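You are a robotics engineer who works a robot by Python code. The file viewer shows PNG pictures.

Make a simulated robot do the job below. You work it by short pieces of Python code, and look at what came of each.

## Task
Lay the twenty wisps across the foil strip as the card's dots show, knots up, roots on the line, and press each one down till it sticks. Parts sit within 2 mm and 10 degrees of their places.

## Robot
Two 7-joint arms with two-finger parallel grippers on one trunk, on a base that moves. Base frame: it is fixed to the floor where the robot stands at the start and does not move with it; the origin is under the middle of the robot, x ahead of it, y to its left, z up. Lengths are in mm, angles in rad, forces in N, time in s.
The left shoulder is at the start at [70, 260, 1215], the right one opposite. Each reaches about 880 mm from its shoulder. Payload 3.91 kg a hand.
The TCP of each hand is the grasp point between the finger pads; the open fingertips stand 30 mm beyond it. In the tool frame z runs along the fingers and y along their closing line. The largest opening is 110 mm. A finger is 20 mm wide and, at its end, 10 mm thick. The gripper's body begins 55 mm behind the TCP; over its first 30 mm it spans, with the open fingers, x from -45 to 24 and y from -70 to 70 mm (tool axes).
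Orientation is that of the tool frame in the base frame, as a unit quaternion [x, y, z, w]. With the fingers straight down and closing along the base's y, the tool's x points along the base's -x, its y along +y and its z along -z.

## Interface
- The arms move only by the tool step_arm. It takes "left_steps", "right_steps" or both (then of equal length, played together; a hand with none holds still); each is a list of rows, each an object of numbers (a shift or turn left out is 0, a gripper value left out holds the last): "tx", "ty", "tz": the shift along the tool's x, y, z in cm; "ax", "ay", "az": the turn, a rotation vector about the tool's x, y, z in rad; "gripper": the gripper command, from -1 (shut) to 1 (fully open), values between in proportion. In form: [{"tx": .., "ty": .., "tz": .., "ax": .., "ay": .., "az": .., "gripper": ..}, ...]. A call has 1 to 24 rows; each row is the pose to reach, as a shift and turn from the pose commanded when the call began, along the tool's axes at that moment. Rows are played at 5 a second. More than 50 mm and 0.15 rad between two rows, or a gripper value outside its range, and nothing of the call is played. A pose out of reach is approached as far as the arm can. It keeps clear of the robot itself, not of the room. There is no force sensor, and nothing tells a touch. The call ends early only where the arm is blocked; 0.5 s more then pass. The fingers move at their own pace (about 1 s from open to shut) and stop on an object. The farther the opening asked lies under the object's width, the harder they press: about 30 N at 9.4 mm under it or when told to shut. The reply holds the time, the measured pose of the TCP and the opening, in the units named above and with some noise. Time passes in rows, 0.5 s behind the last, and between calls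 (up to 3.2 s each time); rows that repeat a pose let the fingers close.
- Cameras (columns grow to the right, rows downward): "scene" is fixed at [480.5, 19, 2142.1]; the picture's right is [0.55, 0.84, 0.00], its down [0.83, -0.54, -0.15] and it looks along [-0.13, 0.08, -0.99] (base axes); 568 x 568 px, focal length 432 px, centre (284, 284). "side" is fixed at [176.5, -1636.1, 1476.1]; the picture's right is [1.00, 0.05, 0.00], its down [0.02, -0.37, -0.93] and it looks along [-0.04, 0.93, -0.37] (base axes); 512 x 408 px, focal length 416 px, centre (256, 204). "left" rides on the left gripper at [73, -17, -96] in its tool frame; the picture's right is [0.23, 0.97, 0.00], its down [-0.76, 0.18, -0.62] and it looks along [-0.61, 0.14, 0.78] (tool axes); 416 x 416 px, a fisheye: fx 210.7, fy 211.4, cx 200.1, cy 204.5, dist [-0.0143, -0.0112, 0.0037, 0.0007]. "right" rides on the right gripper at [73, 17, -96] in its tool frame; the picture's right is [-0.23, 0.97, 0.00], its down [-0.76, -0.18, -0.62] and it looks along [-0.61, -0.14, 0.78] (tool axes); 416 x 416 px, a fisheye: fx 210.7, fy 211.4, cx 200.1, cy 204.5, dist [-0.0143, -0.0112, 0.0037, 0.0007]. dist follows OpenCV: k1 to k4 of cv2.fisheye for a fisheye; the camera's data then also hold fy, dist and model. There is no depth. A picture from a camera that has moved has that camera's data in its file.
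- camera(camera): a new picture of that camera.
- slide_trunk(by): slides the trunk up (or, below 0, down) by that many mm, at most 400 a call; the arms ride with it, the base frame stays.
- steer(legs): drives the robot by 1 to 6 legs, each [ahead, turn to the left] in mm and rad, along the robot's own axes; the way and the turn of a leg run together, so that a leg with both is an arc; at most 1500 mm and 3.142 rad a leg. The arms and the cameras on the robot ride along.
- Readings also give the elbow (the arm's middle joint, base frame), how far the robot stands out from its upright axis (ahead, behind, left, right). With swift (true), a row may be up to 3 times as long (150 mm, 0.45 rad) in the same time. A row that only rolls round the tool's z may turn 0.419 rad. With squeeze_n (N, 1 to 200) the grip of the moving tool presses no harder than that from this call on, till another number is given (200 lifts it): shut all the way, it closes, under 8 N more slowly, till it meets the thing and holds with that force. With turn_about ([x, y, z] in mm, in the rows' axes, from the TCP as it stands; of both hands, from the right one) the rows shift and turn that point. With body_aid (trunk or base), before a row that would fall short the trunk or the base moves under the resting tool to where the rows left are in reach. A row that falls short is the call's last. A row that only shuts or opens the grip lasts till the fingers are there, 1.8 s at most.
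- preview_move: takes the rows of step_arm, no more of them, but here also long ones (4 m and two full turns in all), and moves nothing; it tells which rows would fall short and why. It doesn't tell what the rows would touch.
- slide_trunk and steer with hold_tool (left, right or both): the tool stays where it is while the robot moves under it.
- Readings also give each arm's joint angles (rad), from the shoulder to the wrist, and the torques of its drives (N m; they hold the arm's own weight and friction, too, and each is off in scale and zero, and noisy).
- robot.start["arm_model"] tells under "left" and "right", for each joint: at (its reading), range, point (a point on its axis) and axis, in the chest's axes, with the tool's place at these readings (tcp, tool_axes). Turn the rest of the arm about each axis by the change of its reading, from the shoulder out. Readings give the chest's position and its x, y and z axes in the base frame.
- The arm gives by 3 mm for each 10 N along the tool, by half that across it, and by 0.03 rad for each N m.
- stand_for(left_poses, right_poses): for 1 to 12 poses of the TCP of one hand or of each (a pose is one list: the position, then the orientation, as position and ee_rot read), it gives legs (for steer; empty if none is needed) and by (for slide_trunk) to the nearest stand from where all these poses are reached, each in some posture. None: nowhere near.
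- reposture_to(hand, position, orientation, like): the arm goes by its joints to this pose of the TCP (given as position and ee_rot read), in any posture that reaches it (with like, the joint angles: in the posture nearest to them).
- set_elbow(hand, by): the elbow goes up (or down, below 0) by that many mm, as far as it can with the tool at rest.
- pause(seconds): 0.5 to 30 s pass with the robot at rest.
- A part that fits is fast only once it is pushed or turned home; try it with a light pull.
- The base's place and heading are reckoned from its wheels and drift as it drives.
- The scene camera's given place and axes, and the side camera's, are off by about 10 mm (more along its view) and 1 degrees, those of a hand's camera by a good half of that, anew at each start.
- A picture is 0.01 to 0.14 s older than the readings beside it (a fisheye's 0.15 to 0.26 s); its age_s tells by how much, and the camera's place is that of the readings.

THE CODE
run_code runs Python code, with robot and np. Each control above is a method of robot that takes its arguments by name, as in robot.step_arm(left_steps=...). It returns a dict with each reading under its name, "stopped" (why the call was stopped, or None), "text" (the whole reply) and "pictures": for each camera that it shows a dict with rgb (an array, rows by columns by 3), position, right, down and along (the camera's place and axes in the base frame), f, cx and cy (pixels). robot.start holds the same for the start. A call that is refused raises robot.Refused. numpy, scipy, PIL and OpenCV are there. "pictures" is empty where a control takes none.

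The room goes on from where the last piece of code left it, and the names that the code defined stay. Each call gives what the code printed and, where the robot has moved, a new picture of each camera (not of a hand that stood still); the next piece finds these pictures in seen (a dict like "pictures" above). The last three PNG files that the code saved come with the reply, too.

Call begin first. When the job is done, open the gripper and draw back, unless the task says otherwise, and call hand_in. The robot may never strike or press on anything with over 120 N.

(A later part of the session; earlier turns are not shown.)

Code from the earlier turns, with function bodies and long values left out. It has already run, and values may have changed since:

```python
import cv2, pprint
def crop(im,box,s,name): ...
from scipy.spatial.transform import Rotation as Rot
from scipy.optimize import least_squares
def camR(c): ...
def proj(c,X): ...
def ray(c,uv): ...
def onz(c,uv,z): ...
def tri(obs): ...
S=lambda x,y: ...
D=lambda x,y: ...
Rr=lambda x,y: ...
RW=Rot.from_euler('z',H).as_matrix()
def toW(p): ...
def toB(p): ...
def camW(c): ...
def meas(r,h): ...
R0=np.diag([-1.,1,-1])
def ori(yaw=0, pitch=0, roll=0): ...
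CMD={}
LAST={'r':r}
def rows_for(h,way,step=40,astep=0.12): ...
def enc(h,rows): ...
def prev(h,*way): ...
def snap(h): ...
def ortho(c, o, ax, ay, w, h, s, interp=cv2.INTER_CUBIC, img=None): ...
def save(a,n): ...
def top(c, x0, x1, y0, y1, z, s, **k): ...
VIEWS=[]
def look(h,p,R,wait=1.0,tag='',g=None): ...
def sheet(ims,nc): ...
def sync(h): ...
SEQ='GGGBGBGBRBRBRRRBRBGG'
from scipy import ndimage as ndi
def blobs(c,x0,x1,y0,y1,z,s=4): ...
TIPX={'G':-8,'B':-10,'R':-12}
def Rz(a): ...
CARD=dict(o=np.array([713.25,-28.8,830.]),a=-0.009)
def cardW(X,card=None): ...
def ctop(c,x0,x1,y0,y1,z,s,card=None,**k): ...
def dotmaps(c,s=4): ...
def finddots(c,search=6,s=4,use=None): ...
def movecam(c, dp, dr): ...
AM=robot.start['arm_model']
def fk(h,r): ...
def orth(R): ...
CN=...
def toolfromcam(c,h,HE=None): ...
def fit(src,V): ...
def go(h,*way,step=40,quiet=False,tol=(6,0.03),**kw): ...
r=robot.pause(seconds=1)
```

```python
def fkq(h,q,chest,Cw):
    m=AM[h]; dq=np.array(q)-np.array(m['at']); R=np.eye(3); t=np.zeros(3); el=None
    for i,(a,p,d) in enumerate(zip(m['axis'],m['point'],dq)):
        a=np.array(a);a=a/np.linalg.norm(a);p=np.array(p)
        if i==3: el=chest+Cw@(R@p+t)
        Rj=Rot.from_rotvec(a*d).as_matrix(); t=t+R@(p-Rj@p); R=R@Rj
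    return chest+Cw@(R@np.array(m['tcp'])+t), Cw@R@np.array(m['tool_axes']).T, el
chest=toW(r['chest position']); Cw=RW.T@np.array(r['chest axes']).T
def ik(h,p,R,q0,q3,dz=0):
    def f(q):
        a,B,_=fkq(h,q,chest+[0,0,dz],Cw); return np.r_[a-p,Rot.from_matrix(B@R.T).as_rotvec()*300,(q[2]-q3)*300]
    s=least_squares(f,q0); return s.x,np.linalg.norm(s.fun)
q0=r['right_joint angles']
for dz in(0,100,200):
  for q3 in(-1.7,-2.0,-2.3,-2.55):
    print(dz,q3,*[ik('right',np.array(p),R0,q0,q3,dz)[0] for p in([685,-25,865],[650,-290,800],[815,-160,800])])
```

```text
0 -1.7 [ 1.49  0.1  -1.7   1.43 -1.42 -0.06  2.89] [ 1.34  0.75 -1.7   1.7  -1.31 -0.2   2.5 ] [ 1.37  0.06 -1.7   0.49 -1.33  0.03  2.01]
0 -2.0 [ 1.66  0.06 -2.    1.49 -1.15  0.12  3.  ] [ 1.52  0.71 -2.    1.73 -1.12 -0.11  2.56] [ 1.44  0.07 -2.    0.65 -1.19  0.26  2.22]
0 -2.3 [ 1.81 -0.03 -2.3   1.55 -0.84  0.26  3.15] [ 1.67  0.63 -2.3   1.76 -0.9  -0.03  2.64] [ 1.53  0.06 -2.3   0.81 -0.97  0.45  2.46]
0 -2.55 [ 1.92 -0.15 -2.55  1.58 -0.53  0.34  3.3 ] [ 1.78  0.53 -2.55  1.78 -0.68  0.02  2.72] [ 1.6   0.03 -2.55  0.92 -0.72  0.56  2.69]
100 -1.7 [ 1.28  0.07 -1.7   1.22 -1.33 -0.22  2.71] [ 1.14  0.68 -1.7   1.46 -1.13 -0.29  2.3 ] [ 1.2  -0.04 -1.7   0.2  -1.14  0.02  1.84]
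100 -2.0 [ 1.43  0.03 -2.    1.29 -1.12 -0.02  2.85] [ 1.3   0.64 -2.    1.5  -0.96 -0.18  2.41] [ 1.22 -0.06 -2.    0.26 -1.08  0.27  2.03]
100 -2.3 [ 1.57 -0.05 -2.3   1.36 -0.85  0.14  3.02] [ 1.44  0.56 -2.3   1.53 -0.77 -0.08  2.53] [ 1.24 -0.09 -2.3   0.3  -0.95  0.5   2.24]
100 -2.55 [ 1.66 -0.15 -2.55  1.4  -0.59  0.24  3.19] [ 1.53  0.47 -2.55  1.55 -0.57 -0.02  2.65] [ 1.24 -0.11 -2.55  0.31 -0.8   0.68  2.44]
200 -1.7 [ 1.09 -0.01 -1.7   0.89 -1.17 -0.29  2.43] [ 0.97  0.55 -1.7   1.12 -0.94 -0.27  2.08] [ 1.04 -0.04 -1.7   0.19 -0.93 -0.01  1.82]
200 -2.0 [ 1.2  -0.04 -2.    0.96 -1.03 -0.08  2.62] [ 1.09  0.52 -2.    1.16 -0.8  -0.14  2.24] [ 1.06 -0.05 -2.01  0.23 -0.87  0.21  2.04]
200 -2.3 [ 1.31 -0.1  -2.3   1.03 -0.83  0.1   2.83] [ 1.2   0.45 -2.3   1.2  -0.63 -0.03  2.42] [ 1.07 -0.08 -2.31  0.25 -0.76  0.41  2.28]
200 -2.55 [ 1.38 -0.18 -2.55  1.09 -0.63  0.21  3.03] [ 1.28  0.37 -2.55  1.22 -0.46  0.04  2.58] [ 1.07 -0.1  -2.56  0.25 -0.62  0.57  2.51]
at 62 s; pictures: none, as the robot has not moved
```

```python
PITCH=5.0
DOTS=[(k,np.array([0,-(i-9.5)*PITCH,0])) for i,k in enumerate(SEQ)]+[(k,np.array([TIPX[k]*PITCH,-(i-9.5)*PITCH,0])) for i,k in enumerate(SEQ)]
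DX=np.array([d[1] for d in DOTS])
CARD=dict(o=np.array([711.5,-27.5,834.8]),a=-0.006)
V1=VIEWS; VIEWS=[]
PI=np.pi
go('right',([700,-60,960],ori(0.3,0)))
for p,o in [([720,-30,900],(0.3,0,0)),([720,-10,900],(0.8,0,0)),([690,20,905],(1.57,0,0)),([660,10,900],(2.3,0,0)),([650,-25,895],(PI,0,0)),([680,-25,895],(PI,0,0))]:
    look('right',p,ori(*o),tag='card')
save(sheet([top(c,635,735,-100,50,835,2.6) for c in VIEWS],3),'a.png')
print(VIEWS[-1]['r']['right_joint angles'])
```

```text
right at [702.3  -58.12 959.4 ] err [ 2.3   1.88 -0.6 ] rot [-4.16  3.83  3.48] open 110.0 t 62.9
0 card [ 1.74 -0.99 -0.3 ] [0.   0.   1.03] [148.4, 65.0, 1202.4] [148.2, 63.7, 0.202]
1 card [ 1.32 -1.22 -0.7 ] [-0.57  1.92 -7.99] [149.1, 64.5, 1202.9] [148.2, 63.7, 0.202]
2 card [1.09 0.58 0.5 ] [-1.25  1.56 -2.32] [147.7, 64.6, 1202.1] [148.2, 63.7, 0.202]
3 card [0.49 0.07 1.7 ] [-2.74 -0.71 -3.33] [148.5, 64.9, 1202.8] [148.2, 63.7, 0.202]
4 card [ 0.94 -0.1   1.4 ] [ 1.77 -2.21 -0.06] [148.5, 64.8, 1203.2] [148.2, 63.7, 0.202]
5 card [-0.68 -1.89  0.3 ] [ 1.77 -2.21 -0.06] [149.3, 64.6, 1204.6] [148.2, 63.7, 0.202]
[1.85, 0.002, -2.229, 1.6, -0.906, 0.26, 0.01]
at 78 s; pictures: scene, right, side, a.png
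```

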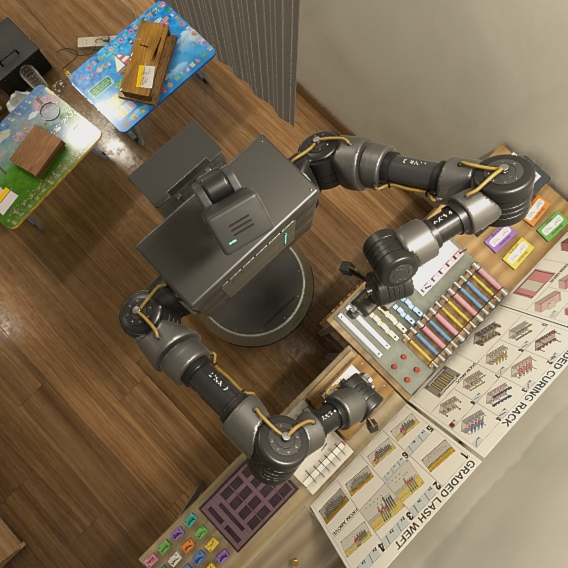

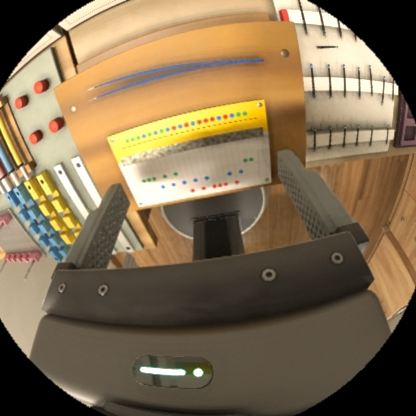

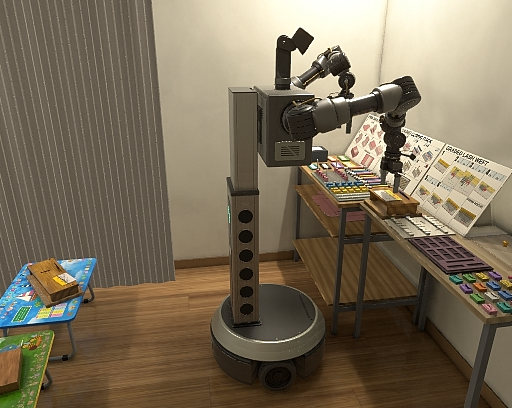

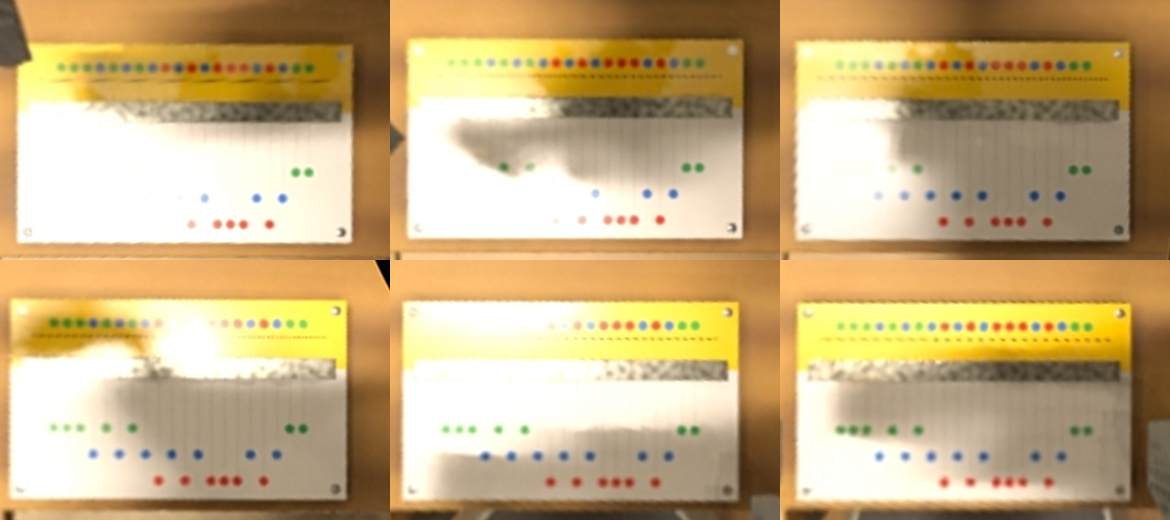

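```python
for p,o in [([690,-45,900],(PI,-0.25,0)),([660,-25,895],(PI,0.25,0)),([680,-40,915],(PI,0,0.25)),([680,-10,915],(PI,0,-0.25)),([680,-60,900],(PI+0.6,0,0)),([690,-25,950],(PI,0,0)),([690,10,885],(PI,0,0)),([690,-60,885],(PI,0,0)),([690,-25,885],(PI,0,0))]:
    look('right',p,ori(*o),tag='card')
def pnp(c,w=1.0):
    J=[j for j,_ in c['dots']]; U=np.array([u for _,u in c['dots']])
    f=lambda x:(proj(movecam(c,x[:3],x[3:]/1000),cardW(DX[J]))-U).ravel()
    s=least_squares(f,np.zeros(6),loss='soft_l1',f_scale=0.15); c['pnp']=movecam(c,s.x[:3],s.x[3:]/1000); return len(J),np.sqrt(np.mean(s.fun**2))
CARD=dict(o=np.array([709.8,-22.5,834.8]),a=0.0)
for c in VIEWS: c['dots']=finddots(c,search=4); print(pnp(c),end=' ')
def hecam(c,p,R,HE):
    d=dict(c); d['position']=p+R@HE[0]; d['right'],d['down'],d['along']=HE[1]@R.T; return d
def bundle(src,sets):
    V=[(k,c) for k,S in enumerate(sets) for c in S]; SRC=[src(c) for _,c in V]; n=len(V)
    def f(x):
        HE=(CN['right'][0]+x[:3],Rot.from_rotvec(x[3:6]/1000).as_matrix()@CN['right'][1]); res=[]
        for i,(k,c) in enumerate(V):
            y=x[7+6*k:13+6*k]; e=x[19+6*i:25+6*i]; p,R=SRC[i]
            cc=hecam(c,p+e[:3],Rot.from_rotvec(e[3:]/1000).as_matrix()@R,HE)
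            J=[j for j,_ in c['dots']]; U=np.array([u for _,u in c['dots']])
            X=y[:3]+Rot.from_rotvec(y[3:]/1000).apply(DX[J]*x[6]/5)
            d=(proj(cc,X)-U).ravel()/0.15
            res+=[d/(1+d**2/4)**.25,e[:3]/0.6,e[3:]/2]
        return np.concatenate(res)
    x0=np.zeros(19+6*n); x0[6]=5; x0[7:10]=[711.5,-27.5,834.8]; x0[13:16]=CARD['o']
    s=least_squares(f,x0,max_nfev=15); E=s.x[19:].reshape(-1,6)
    print('\nHE',s.x[:6],'pitch %.3f'%s.x[6],'cards',s.x[7:13],s.x[13:19],'rms',E.std(0),'cost',s.cost); return s
sA=bundle(lambda c:(c['pm'],c['Rm']),[V1,VIEWS]); sB=bundle(lambda c:fk('right',c['r']),[V1,VIEWS]); sC=bundle(lambda c:toolfromcam(c,'right'),[V1,VIEWS])
```

```text
6 card [0.8 0.6 1.7] [ 2.8  -0.51  0.05] [148.2, 64.2, 1202.7] [148.2, 63.7, 0.202]
7 card [-0.44  0.45  1.1 ] [ 1.15  0.08 -0.45] [148.2, 64.3, 1202.7] [148.2, 63.7, 0.202]
8 card [-0.84  1.77 -1.  ] [-0.08  1.15 -0.45] [148.2, 64.4, 1202.7] [148.2, 63.7, 0.202]
9 card [2.48 0.54 1.5 ] [-2.33 -2.63 -2.86] [147.8, 64.8, 1204.3] [148.2, 63.7, 0.202]
10 card [ 0.36  0.4  -2.3 ] [ 3.93  0.76 -3.99] [148.3, 64.3, 1201.3] [148.2, 63.7, 0.202]
11 card [ 1.39  0.34 -1.5 ] [ 2.21  1.77 -2.05] [148.3, 64.4, 1201.3] [148.2, 63.7, 0.202]
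12 card [ 0.89 -2.79  0.4 ] [ 2.21  1.77 -2.05] [148.3, 64.5, 1201.3] [148.2, 63.7, 0.202]
13 card [ 0.73 -0.87 -0.3 ] [ 2.21  1.77 -2.05] [148.1, 64.9, 1204.1] [148.2, 63.7, 0.202]
14 card [ 0.19 -0.93 -2.1 ] [ 2.21  1.77 -2.05] [148.2, 66.0, 1204.5] [148.2, 63.7, 0.202]
(30, np.float64(0.08553550245555755)) (29, np.float64(0.10534169895229563)) (34, np.float64(0.09662699673153427)) (36, np.float64(0.08369296710756158)) (30, np.float64(0.06359050986012586)) (40, np.float64(0.07461227419996486)) (32, np.float64(0.11650900539366185)) (40, np.float64(0.06596198747770275)) (38, np.float64(0.06838182266001178)) (37, np.float64(0.07800594587951869)) (40, np.float64(0.06067073598750867)) (39, np.float64(0.09702738862521057)) (37, np.float64(0.06657625345669942)) (25, np.float64(0.07437949021402258)) (40, np.float64(0.07784575110073001)) 
HE [-0.33  1.07  2.11  1.67 -5.4   3.71] pitch 5.008 cards [711.76 -27.54 833.18   0.4    0.48  -2.42] [708.63 -21.4  833.88   0.89  -0.07   2.24] rms [0.57 0.6  0.62 0.71 0.88 0.72] cost 325.49495002349744

HE [-0.35  0.7   2.55  0.6  -4.86  3.34] pitch 4.971 cards [711.02 -27.41 834.52   0.18   0.28  -2.66] [709.09 -21.4  834.56   0.44  -1.54   2.14] rms [0.5  0.56 0.38 0.67 0.68 0.9 ] cost 310.5806629546614

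HE [ 0.2   0.85  2.31  1.43 -5.91  4.83] pitch 5.010 cards [711.3  -27.23 833.16  -0.41   0.24  -0.72] [708.98 -20.31 833.26   1.38  -0.94   3.77] rms [0.63 0.71 0.67 0.77 0.88 0.86] cost 339.0811469878294
at 98 s; pictures: scene, right, side
```

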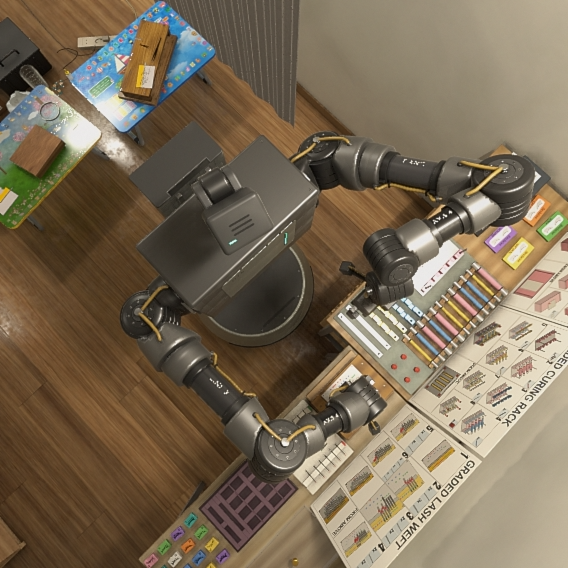

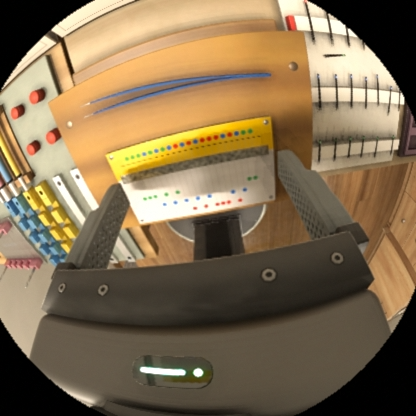

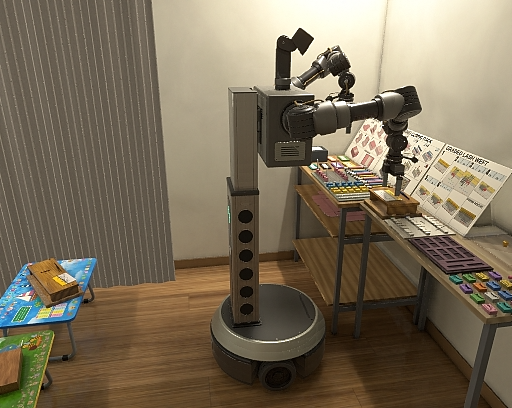

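```python
HE=(CN['right'][0]+np.array([-0.3,0.9,2.3]),Rot.from_rotvec(np.array([1.3,-5.3,3.8])/1000).as_matrix()@CN['right'][1])
CARD=dict(o=np.array([708.8,-21.3,833.9]),a=0.0022)
RD=ori(PI,0)
gr=lambda w: w/55-1
go('right',([690,-21,880],RD))
FV=[]
for w in(60,30,12,0):
    r=go('right',(None,None,gr(w))); robot.pause(seconds=0.6); c=snap('right'); c['w']=r['right_opening']; FV.append(c)
def toolcam(c): return hecam(c,np.zeros(3),np.eye(3),HE)
ims=[]
for c in FV:
    tc=toolcam(c); s=7; x0,y0=135,110
    a=cv2.resize(c['rgb'][y0:y0+80,x0:x0+130],None,fx=s,fy=s,interpolation=cv2.INTER_CUBIC).copy()
    for sg in(-1,1):
        for X in([10,sg*c['w']/2,30],[10,sg*(c['w']/2+10),30],[-10,sg*c['w']/2,30],[10,sg*c['w']/2,0]):
            u=(proj(tc,X)[0]-[x0,y0]+.5)*s; cv2.circle(a,(int(u[0]),int(u[1])),2,(255,0,255),-1)
    ims.append(a)
save(sheet(ims,2),'a.png')
```

```text
right at [689.63 -21.09 877.6 ] err [-0.37 -0.09 -2.4 ] rot [ 2.42  3.76 -2.05] open 110.0 t 98.3
right at [689.91 -21.66 879.3 ] err [-0.09 -0.66 -0.7 ] rot [ 2.42  3.76 -2.05] open 60.6 t 99.1
right at [690.03 -21.59 878.8 ] err [ 0.03 -0.59 -1.2 ] rot [ 2.42  3.76 -2.05] open 30.3 t 100.5
right at [691.06 -19.26 878.  ] err [ 1.06  1.74 -2.  ] rot [ 2.42  3.76 -2.05] open 12.6 t 101.9
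right at [689.45 -21.87 878.  ] err [-0.55 -0.87 -2.  ] rot [ 2.42  3.76 -2.05] open 0.0 t 103.1
at 104 s; pictures: scene, right, side, a.png
```

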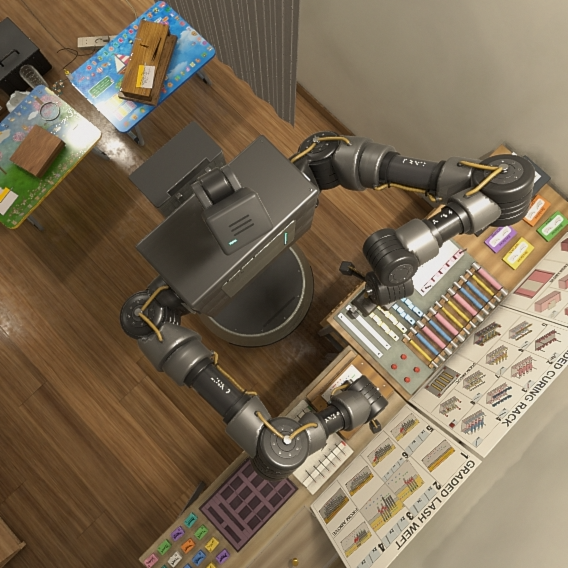

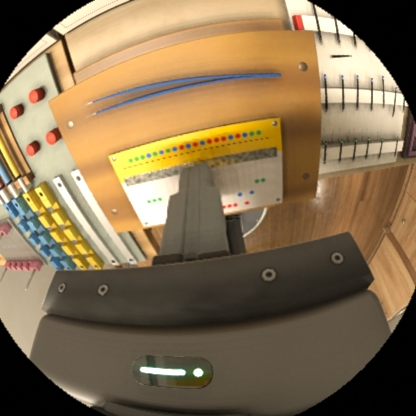

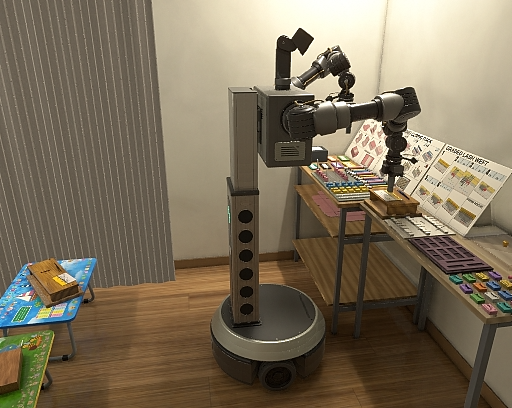

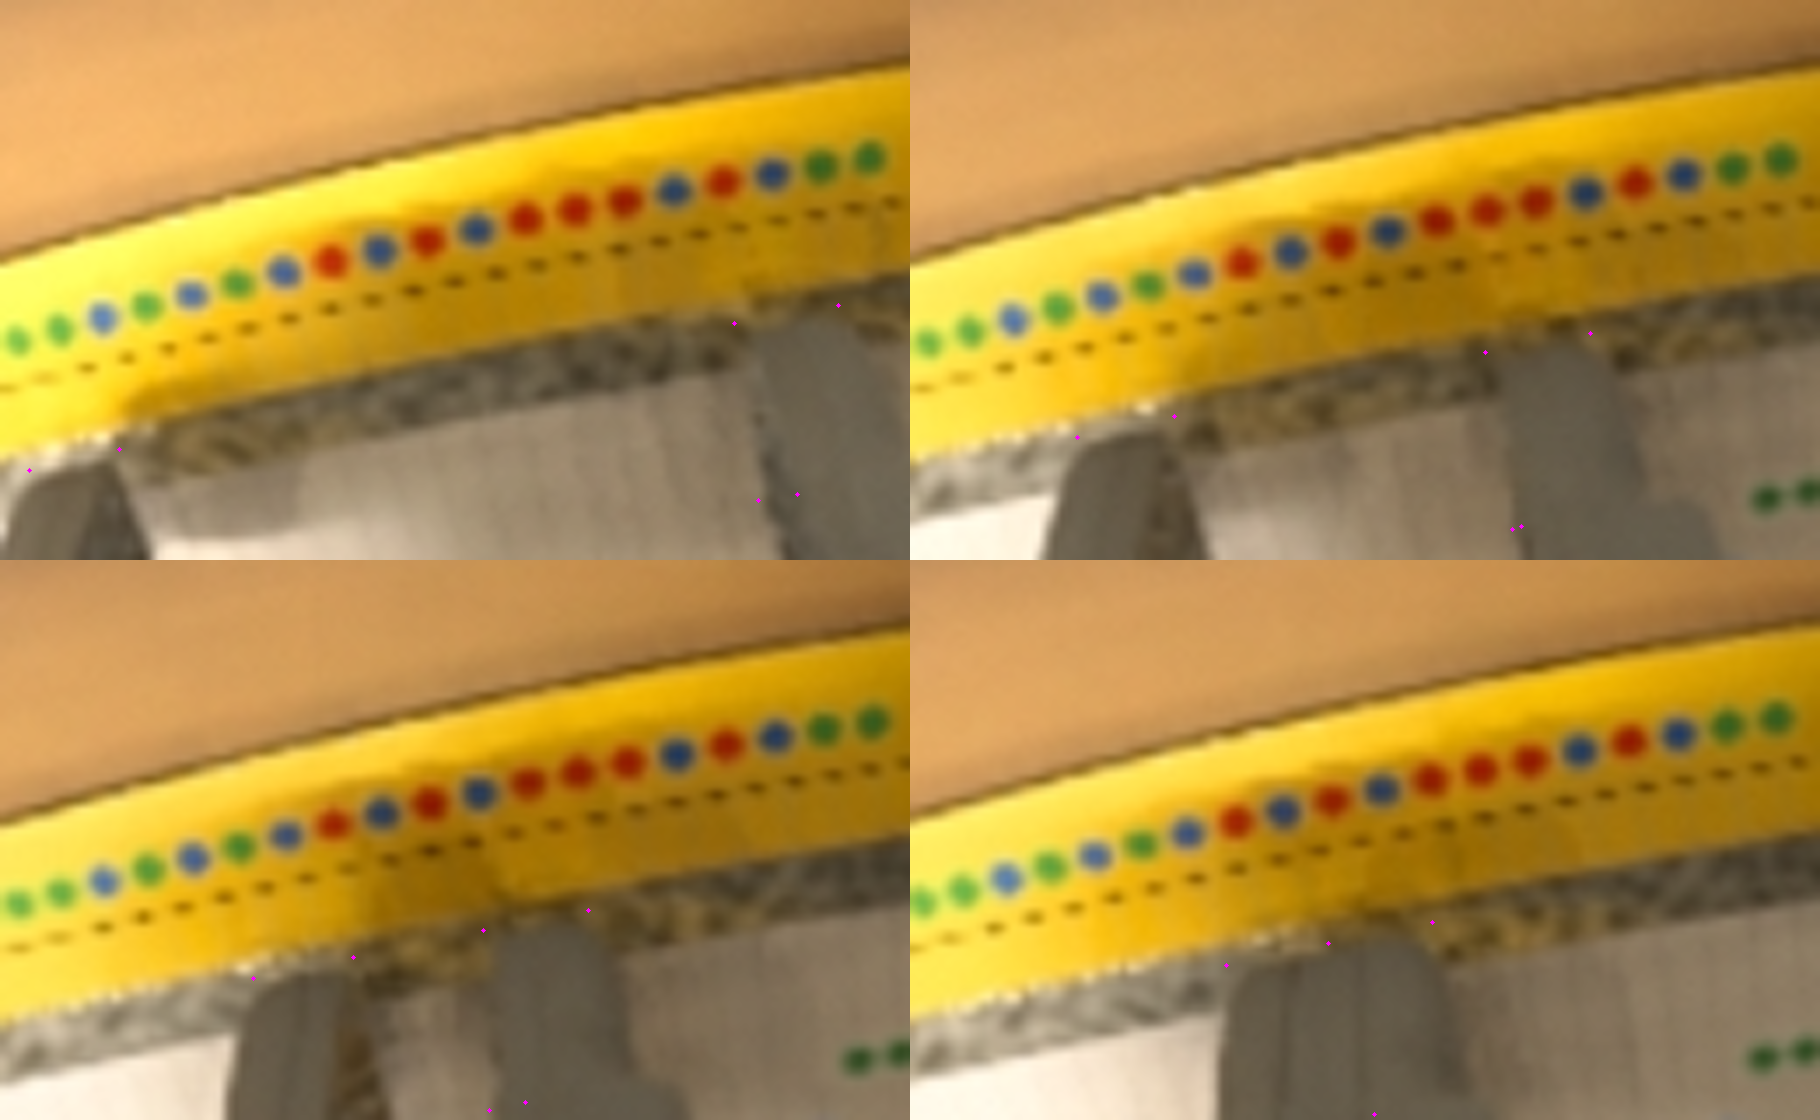

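```python
TIP=np.array([0,0,30.])
def fused(r,c,h='right'):
    p1,R1=meas(r,h); p2,R2=fk(h,r); p3,R3=toolfromcam(c,h)
    return p1,Rot.from_matrix([R1,orth(R2),R3]).mean().as_matrix()
def shot(wait=0.5,n=1):
    r=robot.pause(seconds=wait); c=snap('right')
    if n>1:
        A=[c['rgb'].astype(np.float32)]+[snap('right')['rgb'].astype(np.float32) for i in range(n-1)]; c['rgb']=np.mean(A,0)
    c['r']={k:v for k,v in r.items() if k!='pictures'}; c['pm'],c['Rm']=fused(r,c); c['cmd']=(CMD['right'][0].copy(),CMD['right'][1].copy())
    c['fk']=fk('right',r)[0]
    return hecam(c,c['pm'],c['Rm'],HE)
def cardpose(c,use=None,search=3.5):
    dots=finddots(c,search=search,use=use); J=[j for j,_ in dots]; U=np.array([u for _,u in dots])
    def pose(x): return c['pm']+x[:3],Rot.from_rotvec(x[3:]/1000).as_matrix()@c['Rm']
    def f(x):
        d=(proj(hecam(c,*pose(x),HE),cardW(DX[J]))-U).ravel()/0.1
        return np.r_[d/(1+d**2/3)**.35,x[:3]/2,x[3:]/2]
    s=least_squares(f,np.zeros(6)); p,R=pose(s.x); d=hecam(c,p,R,HE); d['p'],d['R']=p,R; d['n']=len(J)
    d['tip']=Rz(CARD['a']).T@(p+R@TIP-CARD['o']); d['rms']=np.sqrt(np.median(((proj(d,cardW(DX[J]))-U)**2).sum(1)))
    return d
def rep(d): 
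    pc=d['cmd'][0]; print('cmd',pc,'vis-cmd',d['p']-pc,'read-cmd',d['pm']-pc,'fk-cmd',d['fk']-pc,'rot',Rot.from_matrix(d['R']@d['cmd'][1].T).as_rotvec()*1000,d['n'],'%.2f'%d['rms'],d['r']['chest position'][2])
for p in([690,-21,880],[690,-21,880],None,None,[690,-21,879],[690,-21,878],[690,-21,877],[690,-21,876],[690,-21,875],[690,-20,875],[690,-19,875],[690,-18,875],[691,-18,875],[692,-18,875],[692,-18,876],[692,-18,877],[692,-18,878]):
    if p is not None: go('right',(p,),quiet=True)
    rep(cardpose(shot()))
```

```text
cmd [690. -21. 880.] vis-cmd [ 0.19 -0.49 -2.48] read-cmd [-0.55 -0.87 -2.  ] fk-cmd [ 0.99  0.68 -1.24] rot [ 1.51  3.13 -2.83] 31 0.10 1204.5
cmd [690. -21. 880.] vis-cmd [ 0.18 -0.49 -2.5 ] read-cmd [-0.55 -0.87 -2.  ] fk-cmd [ 0.99  0.68 -1.24] rot [ 1.72  3.14 -2.71] 31 0.10 1204.5
cmd [690. -21. 880.] vis-cmd [ 0.18 -0.48 -2.49] read-cmd [-0.55 -0.87 -2.  ] fk-cmd [ 0.99  0.68 -1.24] rot [ 1.44  2.97 -2.66] 31 0.09 1204.5
cmd [690. -21. 880.] vis-cmd [ 0.2  -0.48 -2.49] read-cmd [-0.55 -0.87 -2.  ] fk-cmd [ 0.99  0.68 -1.24] rot [ 1.48  3.14 -2.77] 31 0.09 1204.5
cmd [690. -21. 879.] vis-cmd [ 0.17 -0.49 -1.5 ] read-cmd [-0.55 -0.87 -1.  ] fk-cmd [ 0.99  0.68 -0.24] rot [ 1.63  3.08 -2.76] 31 0.09 1204.5
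cmd [690. -21. 878.] vis-cmd [ 1.06  0.21 -1.7 ] read-cmd [ 3.04  1.   -2.2 ] fk-cmd [ 1.24  1.36 -0.9 ] rot [ 2.22  3.65 -2.75] 31 0.10 1204.5
cmd [690. -21. 877.] vis-cmd [ 0.42 -0.29 -1.87] read-cmd [ 0.75 -0.54 -2.7 ] fk-cmd [ 0.19  0.45 -1.51] rot [ 1.22  2.51 -2.53] 31 0.09 1204.5
cmd [690. -21. 876.] vis-cmd [ 0.67 -0.32 -1.07] read-cmd [ 1.17 -0.53 -1.9 ] fk-cmd [ 0.91  0.4  -0.37] rot [ 1.38  2.72 -2.43] 31 0.10 1204.5
cmd [690. -21. 875.] vis-cmd [ 0.55  0.5  -0.59] read-cmd [ 1.87  0.33 -0.5 ] fk-cmd [0.69 1.56 0.21] rot [ 1.78  2.95 -2.52] 31 0.09 1204.5
cmd [690. -20. 875.] vis-cmd [ 0.64 -0.37 -0.83] read-cmd [ 2.09 -0.61 -0.7 ] fk-cmd [1.05 0.54 0.28] rot [ 2.13  3.26 -1.92] 31 0.09 1204.5
cmd [690. -19. 875.] vis-cmd [ 0.26  0.87 -0.25] read-cmd [ 0.51  0.99 -0.1 ] fk-cmd [0.48 1.68 0.71] rot [ 1.77  3.65 -2.64] 31 0.08 1204.5
cmd [690. -18. 875.] vis-cmd [ 0.28 -0.17 -0.27] read-cmd [ 0.51 -0.01 -0.1 ] fk-cmd [0.48 0.68 0.71] rot [ 2.13  3.84 -2.7 ] 31 0.08 1204.5
cmd [691. -18. 875.] vis-cmd [ 0.15  0.6  -0.42] read-cmd [ 0.78  0.63 -0.4 ] fk-cmd [-0.38  1.82  0.04] rot [ 1.49  2.36 -2.97] 32 0.10 1204.5
cmd [692. -18. 875.] vis-cmd [ 0.61  0.71 -0.64] read-cmd [ 1.7   1.44 -1.2 ] fk-cmd [0.95 1.66 0.22] rot [ 1.91  2.54 -2.86] 32 0.08 1204.5
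cmd [692. -18. 876.] vis-cmd [ 0.48  0.49 -0.53] read-cmd [2.06 1.66 0.2 ] fk-cmd [0.86 1.62 0.42] rot [ 2.58  3.49 -2.92] 32 0.09 1204.5
cmd [692. -18. 877.] vis-cmd [ 0.59  0.62 -0.69] read-cmd [ 1.01  0.16 -0.8 ] fk-cmd [ 0.78  1.23 -0.11] rot [ 0.92  2.15 -3.09] 32 0.11 1204.5
cmd [692. -18. 878.] vis-cmd [-0.4   0.57  0.01] read-cmd [-1.02  0.71  0.3 ] fk-cmd [-0.17  1.26  0.94] rot [ 1.85  3.14 -2.85] 32 0.09 1204.5
at 119 s; pictures: scene, right, side
```

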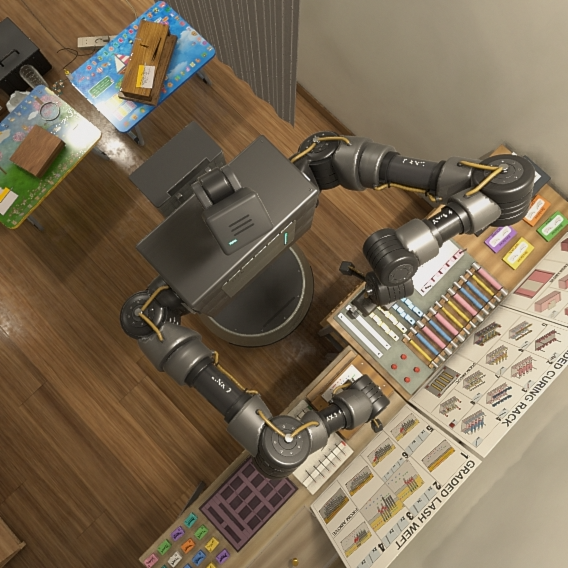

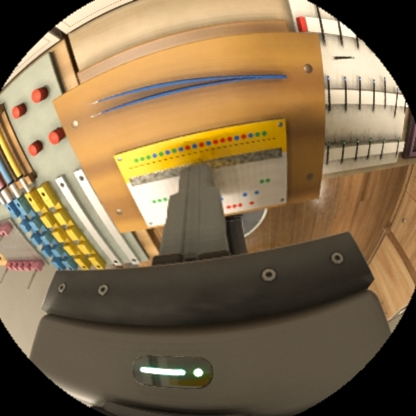

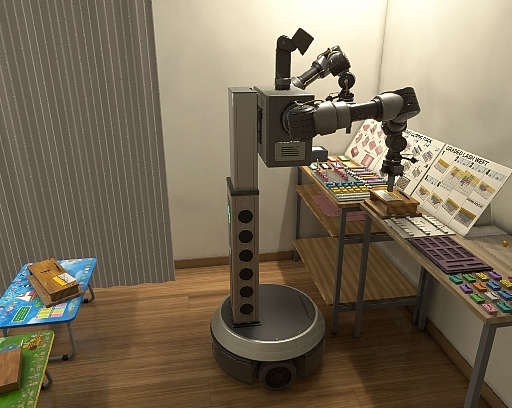

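```python
go('right',([672,-21,872],),quiet=True)
for z in(868,866,865,864,863,862,861,860,862,864,866,870):
    go('right',([672,-21,z],),quiet=True,step=5)
    d=cardpose(shot()); print(z,'tip',d['tip'],'read',d['pm'][2],'fk %.2f'%d['fk'][2],Rot.from_matrix(d['R']@RD.T).as_rotvec()*1000,d['n'],d['r']['right_joint torques'])
    if d['p'][2]-z>3.5: break
go('right',([672,-21,875],))
```

```text
868 tip [-37.3    0.12   4.49] read 869.0999999999999 fk 867.32 [ 0.85  4.26 -2.3 ] 35 [21.25, 0.4, 6.67, -1.74, -0.09, -0.23, 0.08]
866 tip [-37.95   0.94   2.24] read 866.9999999999999 fk 864.86 [ 1.96  3.53 -2.38] 35 [22.33, 1.1, 6.33, -2.2, -0.18, -0.1, -0.03]
865 tip [-36.39   0.98   1.  ] read 863.3999999999999 fk 863.89 [ 2.33  4.31 -2.44] 34 [22.18, 0.01, 5.89, -2.06, -0.11, -0.03, 0.04]
864 tip [-36.26   1.08  -0.2 ] read 864.1999999999999 fk 862.66 [ 2.22  3.69 -2.38] 34 [22.18, 1.17, 5.87, -2.02, 0.05, -0.09, 0.09]
863 tip [-36.34   0.94  -0.4 ] read 863.8999999999999 fk 863.61 [ 2.59  0.97 -1.92] 34 [19.78, 1.39, 5.1, -2.03, -0.29, 0.09, -0.05]
862 tip [-36.34   0.94  -0.41] read 863.8999999999999 fk 863.78 [ 2.81 -0.27 -1.99] 34 [18.17, 1.29, 3.94, -0.91, -0.46, 0.26, 0.01]
861 tip [-36.34   0.94  -0.42] read 863.8999999999999 fk 863.82 [ 2.85 -0.39 -1.92] 34 [18.36, -0.41, 4.12, -0.81, -0.42, 0.29, 0.06]
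860 tip [-36.35   0.94  -0.41] read 863.8999999999999 fk 862.49 [ 2.52  1.62 -1.72] 34 [18.85, 0.83, 4.49, -2.57, -0.28, -0.39, 0.03]
862 tip [-36.35   0.94  -0.4 ] read 863.8999999999999 fk 864.78 [ 2.04  2.14 -2.31] 34 [19.71, 0.38, 5.56, -1.35, -0.2, 0.05, -0.05]
864 tip [-37.03   0.2    0.55] read 864.7999999999998 fk 865.28 [ 2.04  3.42 -2.48] 34 [20.76, 0.58, 6.64, -2.8, 0.03, -0.15, -0.04]
866 tip [-36.53   0.44   2.89] read 865.7999999999998 fk 867.39 [ 1.73  3.93 -2.46] 34 [20.31, 0.4, 5.77, -2.23, 0.05, -0.06, 0.01]
870 tip [-36.3    0.46   6.76] read 869.3999999999999 fk 871.47 [ 1.7   3.39 -2.28] 35 [20.13, -0.08, 6.57, -1.88, -0.05, -0.09, 0.07]
right at [673.44 -20.16 875.8 ] err [1.44 0.84 0.8 ] rot [ 2.42  3.76 -2.05] open 0.0 t 132.3
at 132 s; pictures: scene, right, side
```

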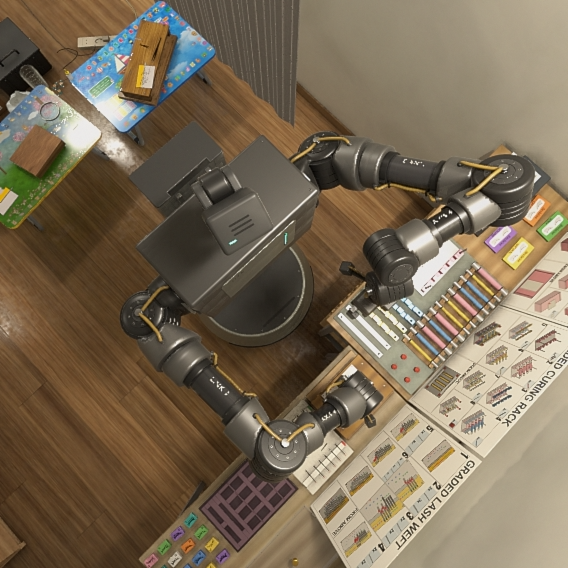

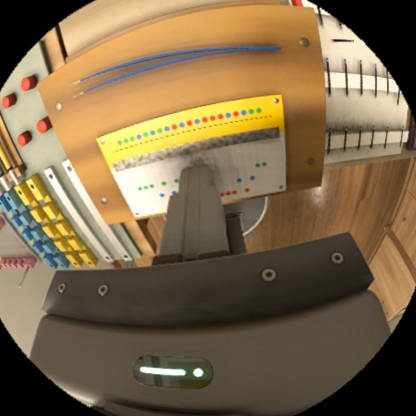

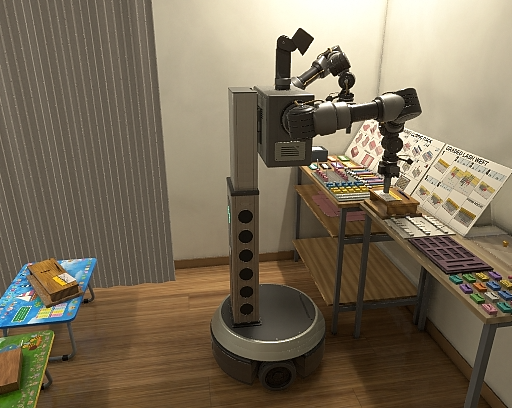

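```python
TIP=np.array([0,0,29.6])
go('right',([680,-21,910],RD,1.0),([700,-230,910],))
TV=[]
for p,o in [([700,-230,850],(PI,0,0)),([750,-230,840],(PI,0,0)),([640,-230,830],(PI,0,0)),([720,-260,830],(PI,0,0)),([720,-260,840],(PI/2,0,0)),([660,-270,830],(PI/2,0,0))]:
    go('right',(p,ori(*o)),quiet=True); TV.append(shot(0.8,n=3))
save(sheet([top(c,610,850,-330,-120,772,2.2) for c in TV],3),'a.png')
```

```text
right at [ 697.89 -228.82  911.3 ] err [-2.11  1.18  1.3 ] rot [ 4.19  1.55 -2.05] open 110.1 t 134.2
at 147 s; pictures: scene, right, side, a.png
```

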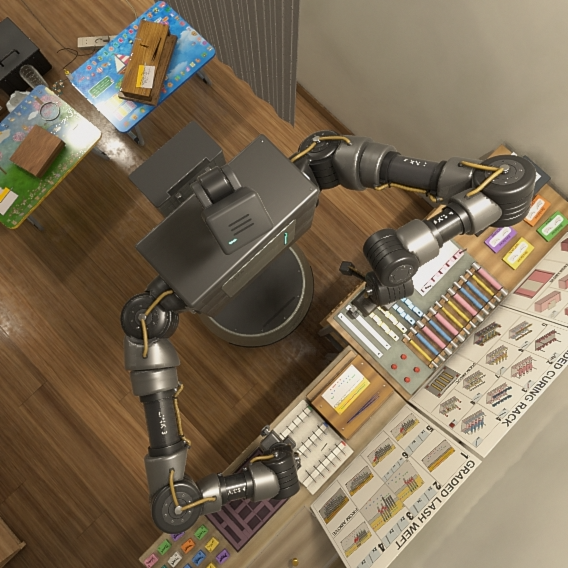

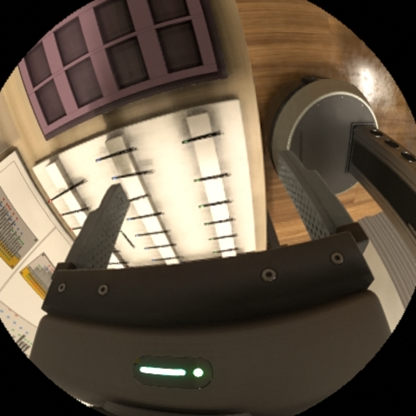

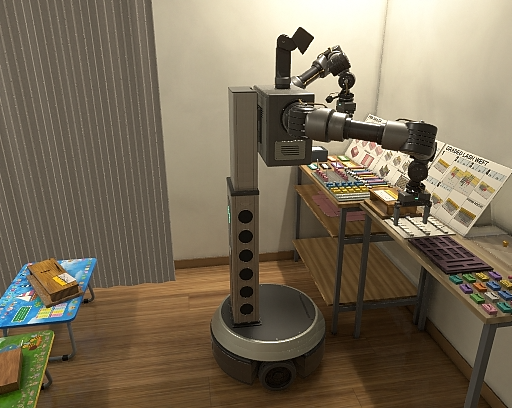

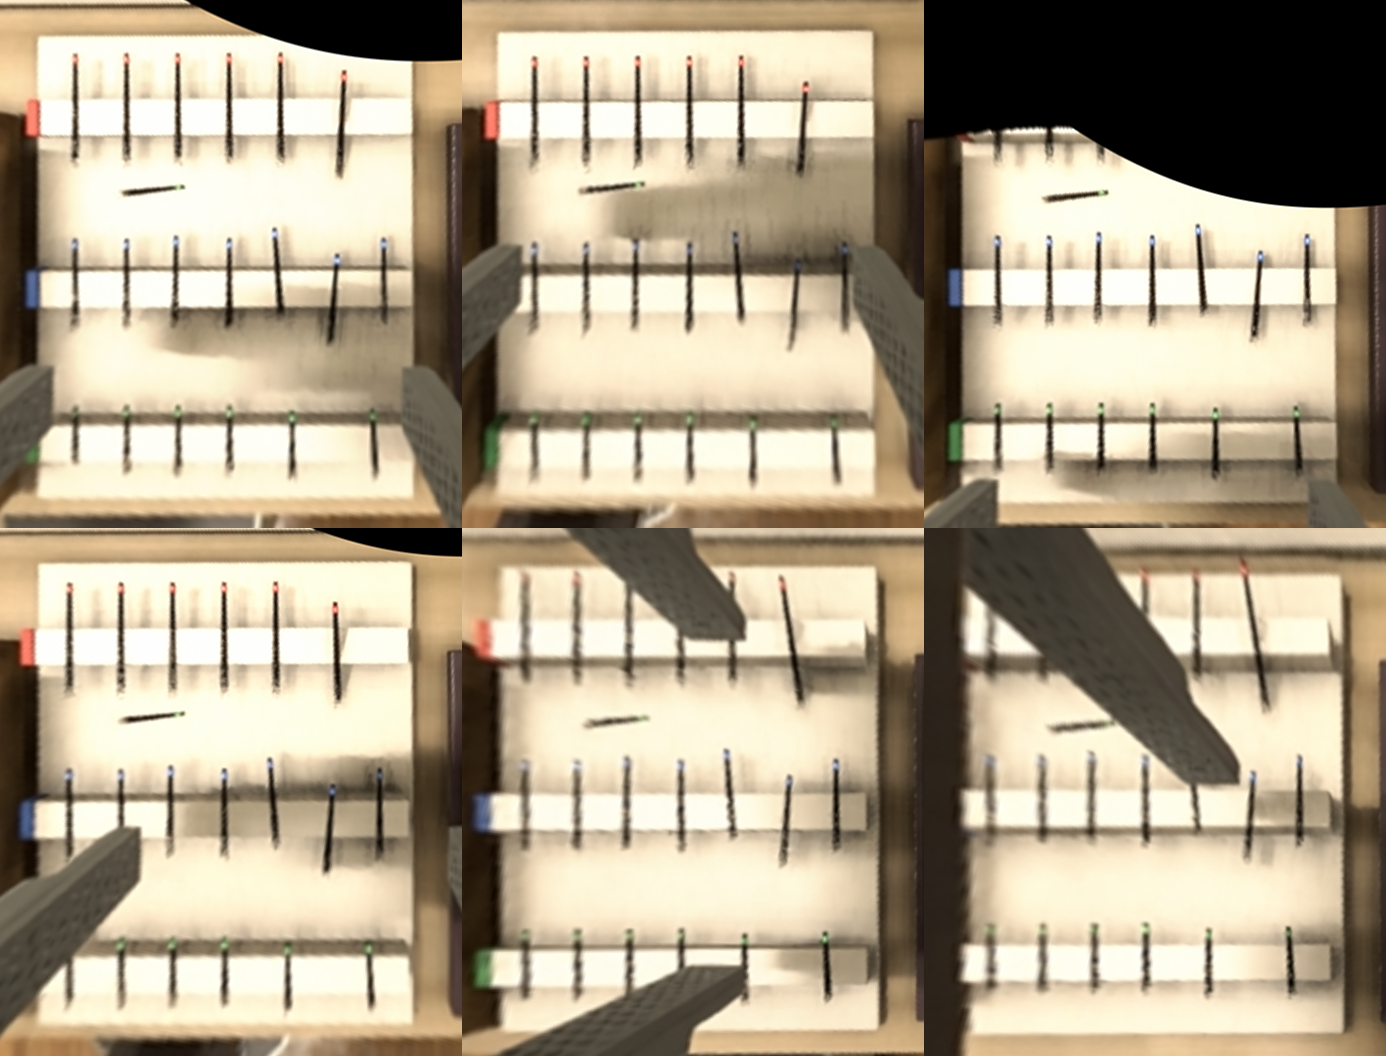

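```python
px=lambda c_,r_,z=772:np.array([850-r_/2.2,-120-c_/2.2,z])
WS={}
for i,(c_,r_,ct,rt) in enumerate([(75,60,75,162),(126,60,126,162),(178,60,178,162),(229,60,229,162),(281,60,281,162),(344,77,339,176)]): WS['R%d'%i]=dict(k=px(c_,r_),t=px(ct,rt))
for i,(c_,r_,ct,rt) in enumerate([(75,245,75,324),(126,245,126,324),(176,243,175,322),(229,245,229,325),(275,235,280,312),(337,261,330,343),(384,245,384,324)]): WS['B%d'%i]=dict(k=px(c_,r_),t=px(ct,rt))
for i,(c_,r_,ct,rt) in enumerate([(75,414,75,473),(126,414,126,473),(178,414,178,473),(229,414,229,473),(292,419,292,478),(373,417,376,476),(179,187,122,192)]): WS['G%d'%i]=dict(k=px(c_,r_),t=px(ct,rt))
WS['R5']['k'][2]=783; WS['R5']['t'][2]=764; WS['G6']['k'][2]=WS['G6']['t'][2]=764
def colmap(a,k):
    rr,gg,bb=a[...,0],a[...,1],a[...,2]
    return {'R':rr-1.2*gg,'G':gg-rr,'B':bb-rr*0.95}[k]
def findknot(c,X,k,rad=5,s=5,thr=8):
    a=top(c,X[0]-rad-3,X[0]+rad+3,X[1]-rad-3,X[1]+rad+3,X[2],s).astype(float)
    m=ndi.gaussian_filter(colmap(a,k),0.4*s); n=3*s; mm=m[n:-n,n:-n]; i,j=np.array(np.unravel_index(mm.argmax(),mm.shape))+n
    if m[i,j]<thr or min(i,j)==n or max(i,j)==m.shape[0]-n-1: return None
    w=np.maximum(m[i-n:i+n+1,j-n:j+n+1]-0.4*m[i,j],0); ci,cj=ndi.center_of_mass(w)
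    return np.array([X[0]+rad+3-(i-n+ci+.5)/s,X[1]+rad+3-(j-n+cj+.5)/s,X[2]])
OBS=[]
for vi,c in enumerate(TV):
    for n,w in WS.items():
        Y=findknot(c,w['k'],n[0],rad=7)
        if Y is not None: OBS.append((vi,n,proj(c,Y)[0]))
names=list(WS)
def posed(c,e): return hecam(c,c['pm']+e[:3],Rot.from_rotvec(e[3:]/1000).as_matrix()@c['Rm'],HE)
def f(x):
    K=x[:60].reshape(20,3); E=x[60:].reshape(-1,6); cs=[posed(c,e) for c,e in zip(TV,E)]
    d=np.concatenate([proj(cs[vi],K[names.index(n)])[0]-u for vi,n,u in OBS])/0.25
    return np.r_[d/(1+d**2/3)**.35,E[:,:3].ravel()/0.8,E[:,3:].ravel()/1.5,(K-K0).ravel()/30]
K0=np.array([WS[n]['k'] for n in names]); s=least_squares(f,np.r_[K0.ravel(),np.zeros(6*len(TV))])
K=s.x[:60].reshape(20,3); E=s.x[60:].reshape(-1,6); print(E)
TVc=[posed(c,e) for c,e in zip(TV,E)]
for n,k in zip(names,K):
    WS[n]['k']=k; print(n,k,[round(float(np.linalg.norm(proj(TVc[vi],k)[0]-u)),1) for vi,m,u in OBS if m==n])
```

```text
[[-0.02  0.52  0.37 -0.15 -0.57  0.32]
 [-0.26 -0.13 -0.58 -0.02 -0.74  0.  ]
 [ 0.59  0.15  0.42  0.21 -0.08 -0.2 ]
 [ 0.14 -0.44 -0.    0.22  0.59  0.35]
 [-0.24 -0.55 -0.59 -0.39 -0.12 -0.52]
 [-0.22  0.43  0.3   0.13  0.67  0.29]]
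R0 [ 821.17 -156.37  776.95] [0.1, 0.1, 0.2]
R1 [ 820.97 -179.17  777.4 ] [0.1, 0.2, 0.0, 0.3]
R2 [ 821.11 -201.85  777.59] [0.0, 0.1, 0.1]
R3 [ 821.12 -224.6   778.23] [0.3, 0.1, 0.3, 0.2]
R4 [ 821.2  -247.08  777.53] [0.2, 0.1, 0.1]
R5 [ 811.09 -273.33  788.05] [0.1, 0.1, 0.1, 0.3, 0.4]
B0 [ 739.33 -156.6   777.88] [0.1, 0.1, 0.1, 0.1]
B1 [ 739.42 -179.15  777.68] [0.3, 0.0, 0.2]
B2 [ 740.93 -200.97  777.74] [0.1, 0.2, 0.1, 0.0]
B3 [ 739.7  -224.45  777.83] [0.2, 0.0, 0.1, 0.3, 0.2, 0.1]
B4 [ 744.45 -244.54  777.87] [0.1, 0.1, 0.1, 0.1, 0.2]
B5 [ 732.68 -271.8   777.81] [0.1, 0.1, 0.1, 0.1, 0.0, 0.1]
B6 [ 739.77 -292.35  777.99] [0.2, 0.1, 0.0, 0.0, 0.2, 0.6]
G0 [ 665.62 -156.56  777.6 ] [0.0, 0.0]
G1 [ 665.97 -179.61  778.38] [0.2, 0.1, 0.1, 0.1]
G2 [ 666.06 -202.05  778.24] [0.1, 0.1, 0.1, 0.1]
G3 [ 665.78 -224.7   778.07] [0.2, 0.1, 0.1, 0.2, 0.1]
G4 [ 663.64 -252.3   777.87] [0.1, 0.1, 0.1, 0.0, 0.2, 0.2]
G5 [ 664.36 -287.57  778.02] [0.2, 0.2, 0.0, 0.3, 0.0, 0.1]
G6 [ 764.58 -199.06  767.61] [0.2, 0.3, 0.0, 0.1]
at 147 s; pictures: none, as the robot has not moved
```

```python
def grid(a,s,x0,y0,dx,dy,step=10):
    a=np.ascontiguousarray(np.clip(a,0,255).astype(np.uint8)); h,w=a.shape[:2]
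    for v in np.arange(-1000,1000,step):
        j=(v-x0)*dx*s
        if 0<=j<w: cv2.line(a,(int(j),0),(int(j),h),(0,255,255),1); cv2.putText(a,str(v),(int(j)+2,12),0,0.4,(255,0,0),1)
        i=(v-y0)*dy*s
        if 0<=i<h: cv2.line(a,(0,int(i)),(w,int(i)),(0,255,255),1); cv2.putText(a,str(v),(2,int(i)-2),0,0.4,(255,0,0),1)
    return a
tc=toolcam(FV[2]); a=ortho(tc,[10,-50,-65],[0,1,0],[0,0,1],100,100,6)
save(grid(a*1.8,6,-50,-65,1,1),'a.png')
d=cardpose(VIEWS[13] | dict(pm=VIEWS[13]['pm'],Rm=VIEWS[13]['Rm']))
save(grid(top(d,630,800,-170,-70,833,5),5,-70,800,-1,-1),'b.png')
```

```text
at 147 s; pictures: a.png, b.png
```

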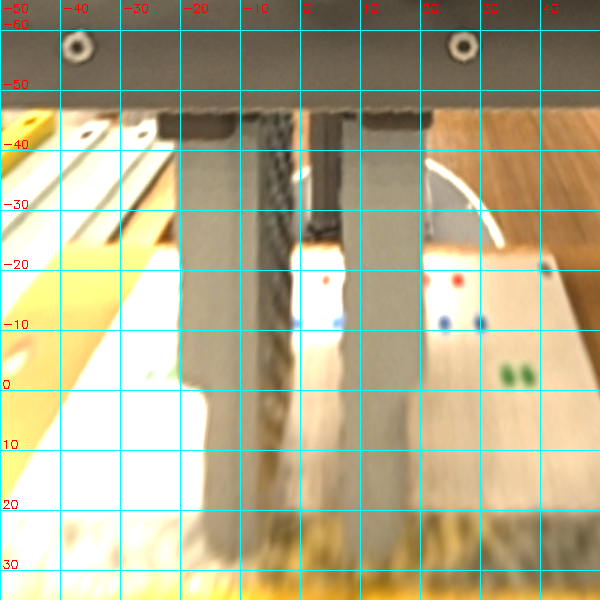

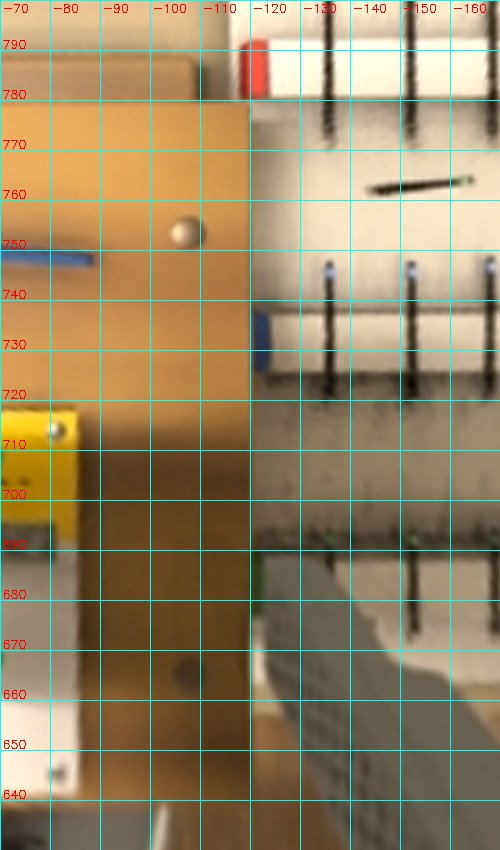

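```python
for n in WS: WS[n]['on']=True
def traypose(c,skip=(),rad=3.5):
    O=[]
    for n,w in WS.items():
        if not w['on'] or n in skip: continue
        u=proj(c,w['k'])[0]
        if not(np.hypot(u[0]-200,u[1]-205)<205 and u[1]<245): continue
        Y=findknot(c,w['k'],n[0],rad=rad,thr=12)
        if Y is not None: O.append((n,proj(c,Y)[0]))
    K=np.array([WS[n]['k'] for n,_ in O]); U=np.array([u for _,u in O])
    def f(x):
        d=(proj(posed(c,x),K)-U).ravel()/0.25
        return np.r_[d/(1+d**2/2)**.42,x[:3]/1.2,x[3:]/1.5]
    s=least_squares(f,np.zeros(6)); d=posed(c,s.x); d['p']=c['pm']+s.x[:3]; d['R']=Rot.from_rotvec(s.x[3:]/1000).as_matrix()@c['Rm']
    d['n']=len(O); d['tip']=d['p']+d['R']@TIP; d['rms']=np.median(np.linalg.norm(proj(d,K)-U,axis=1)); return d
def handview(c,z=28,s=10,x=(-25,35),y=(-25,25),gain=1):
    # ortho in the tool frame, plane z; picture up = tool +x, right = tool +y
    return ortho(toolcam(c),[x[1],y[0],z],[0,1,0],[-1,0,0],y[1]-y[0],x[1]-x[0],s)*gain
go('right',([670,-240,860],RD,gr(12)),([650,-156.5,850],))
go('right',([650,-156.5,815],),step=15)
d=traypose(shot(n=3)); print(d['tip'],d['n'],d['rms'],d['p']-d['cmd'][0])
save(top(d,630,760,-215,-135,777,8),'a.png')
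```

```text
right at [ 651.32 -156.71  850.6 ] err [ 1.32 -0.21  0.6 ] rot [-1.77  2.21 -0.06] open 12.0 t 151.3
right at [ 649.55 -156.83  816.2 ] err [-0.45 -0.33  1.2 ] rot [0.22 1.99 1.93] open 12.0 t 152.4
[ 650.72 -155.9   785.43] 9 0.16971144490239537 [0.78 0.61 0.03]
at 153 s; pictures: scene, right, side, a.png
```

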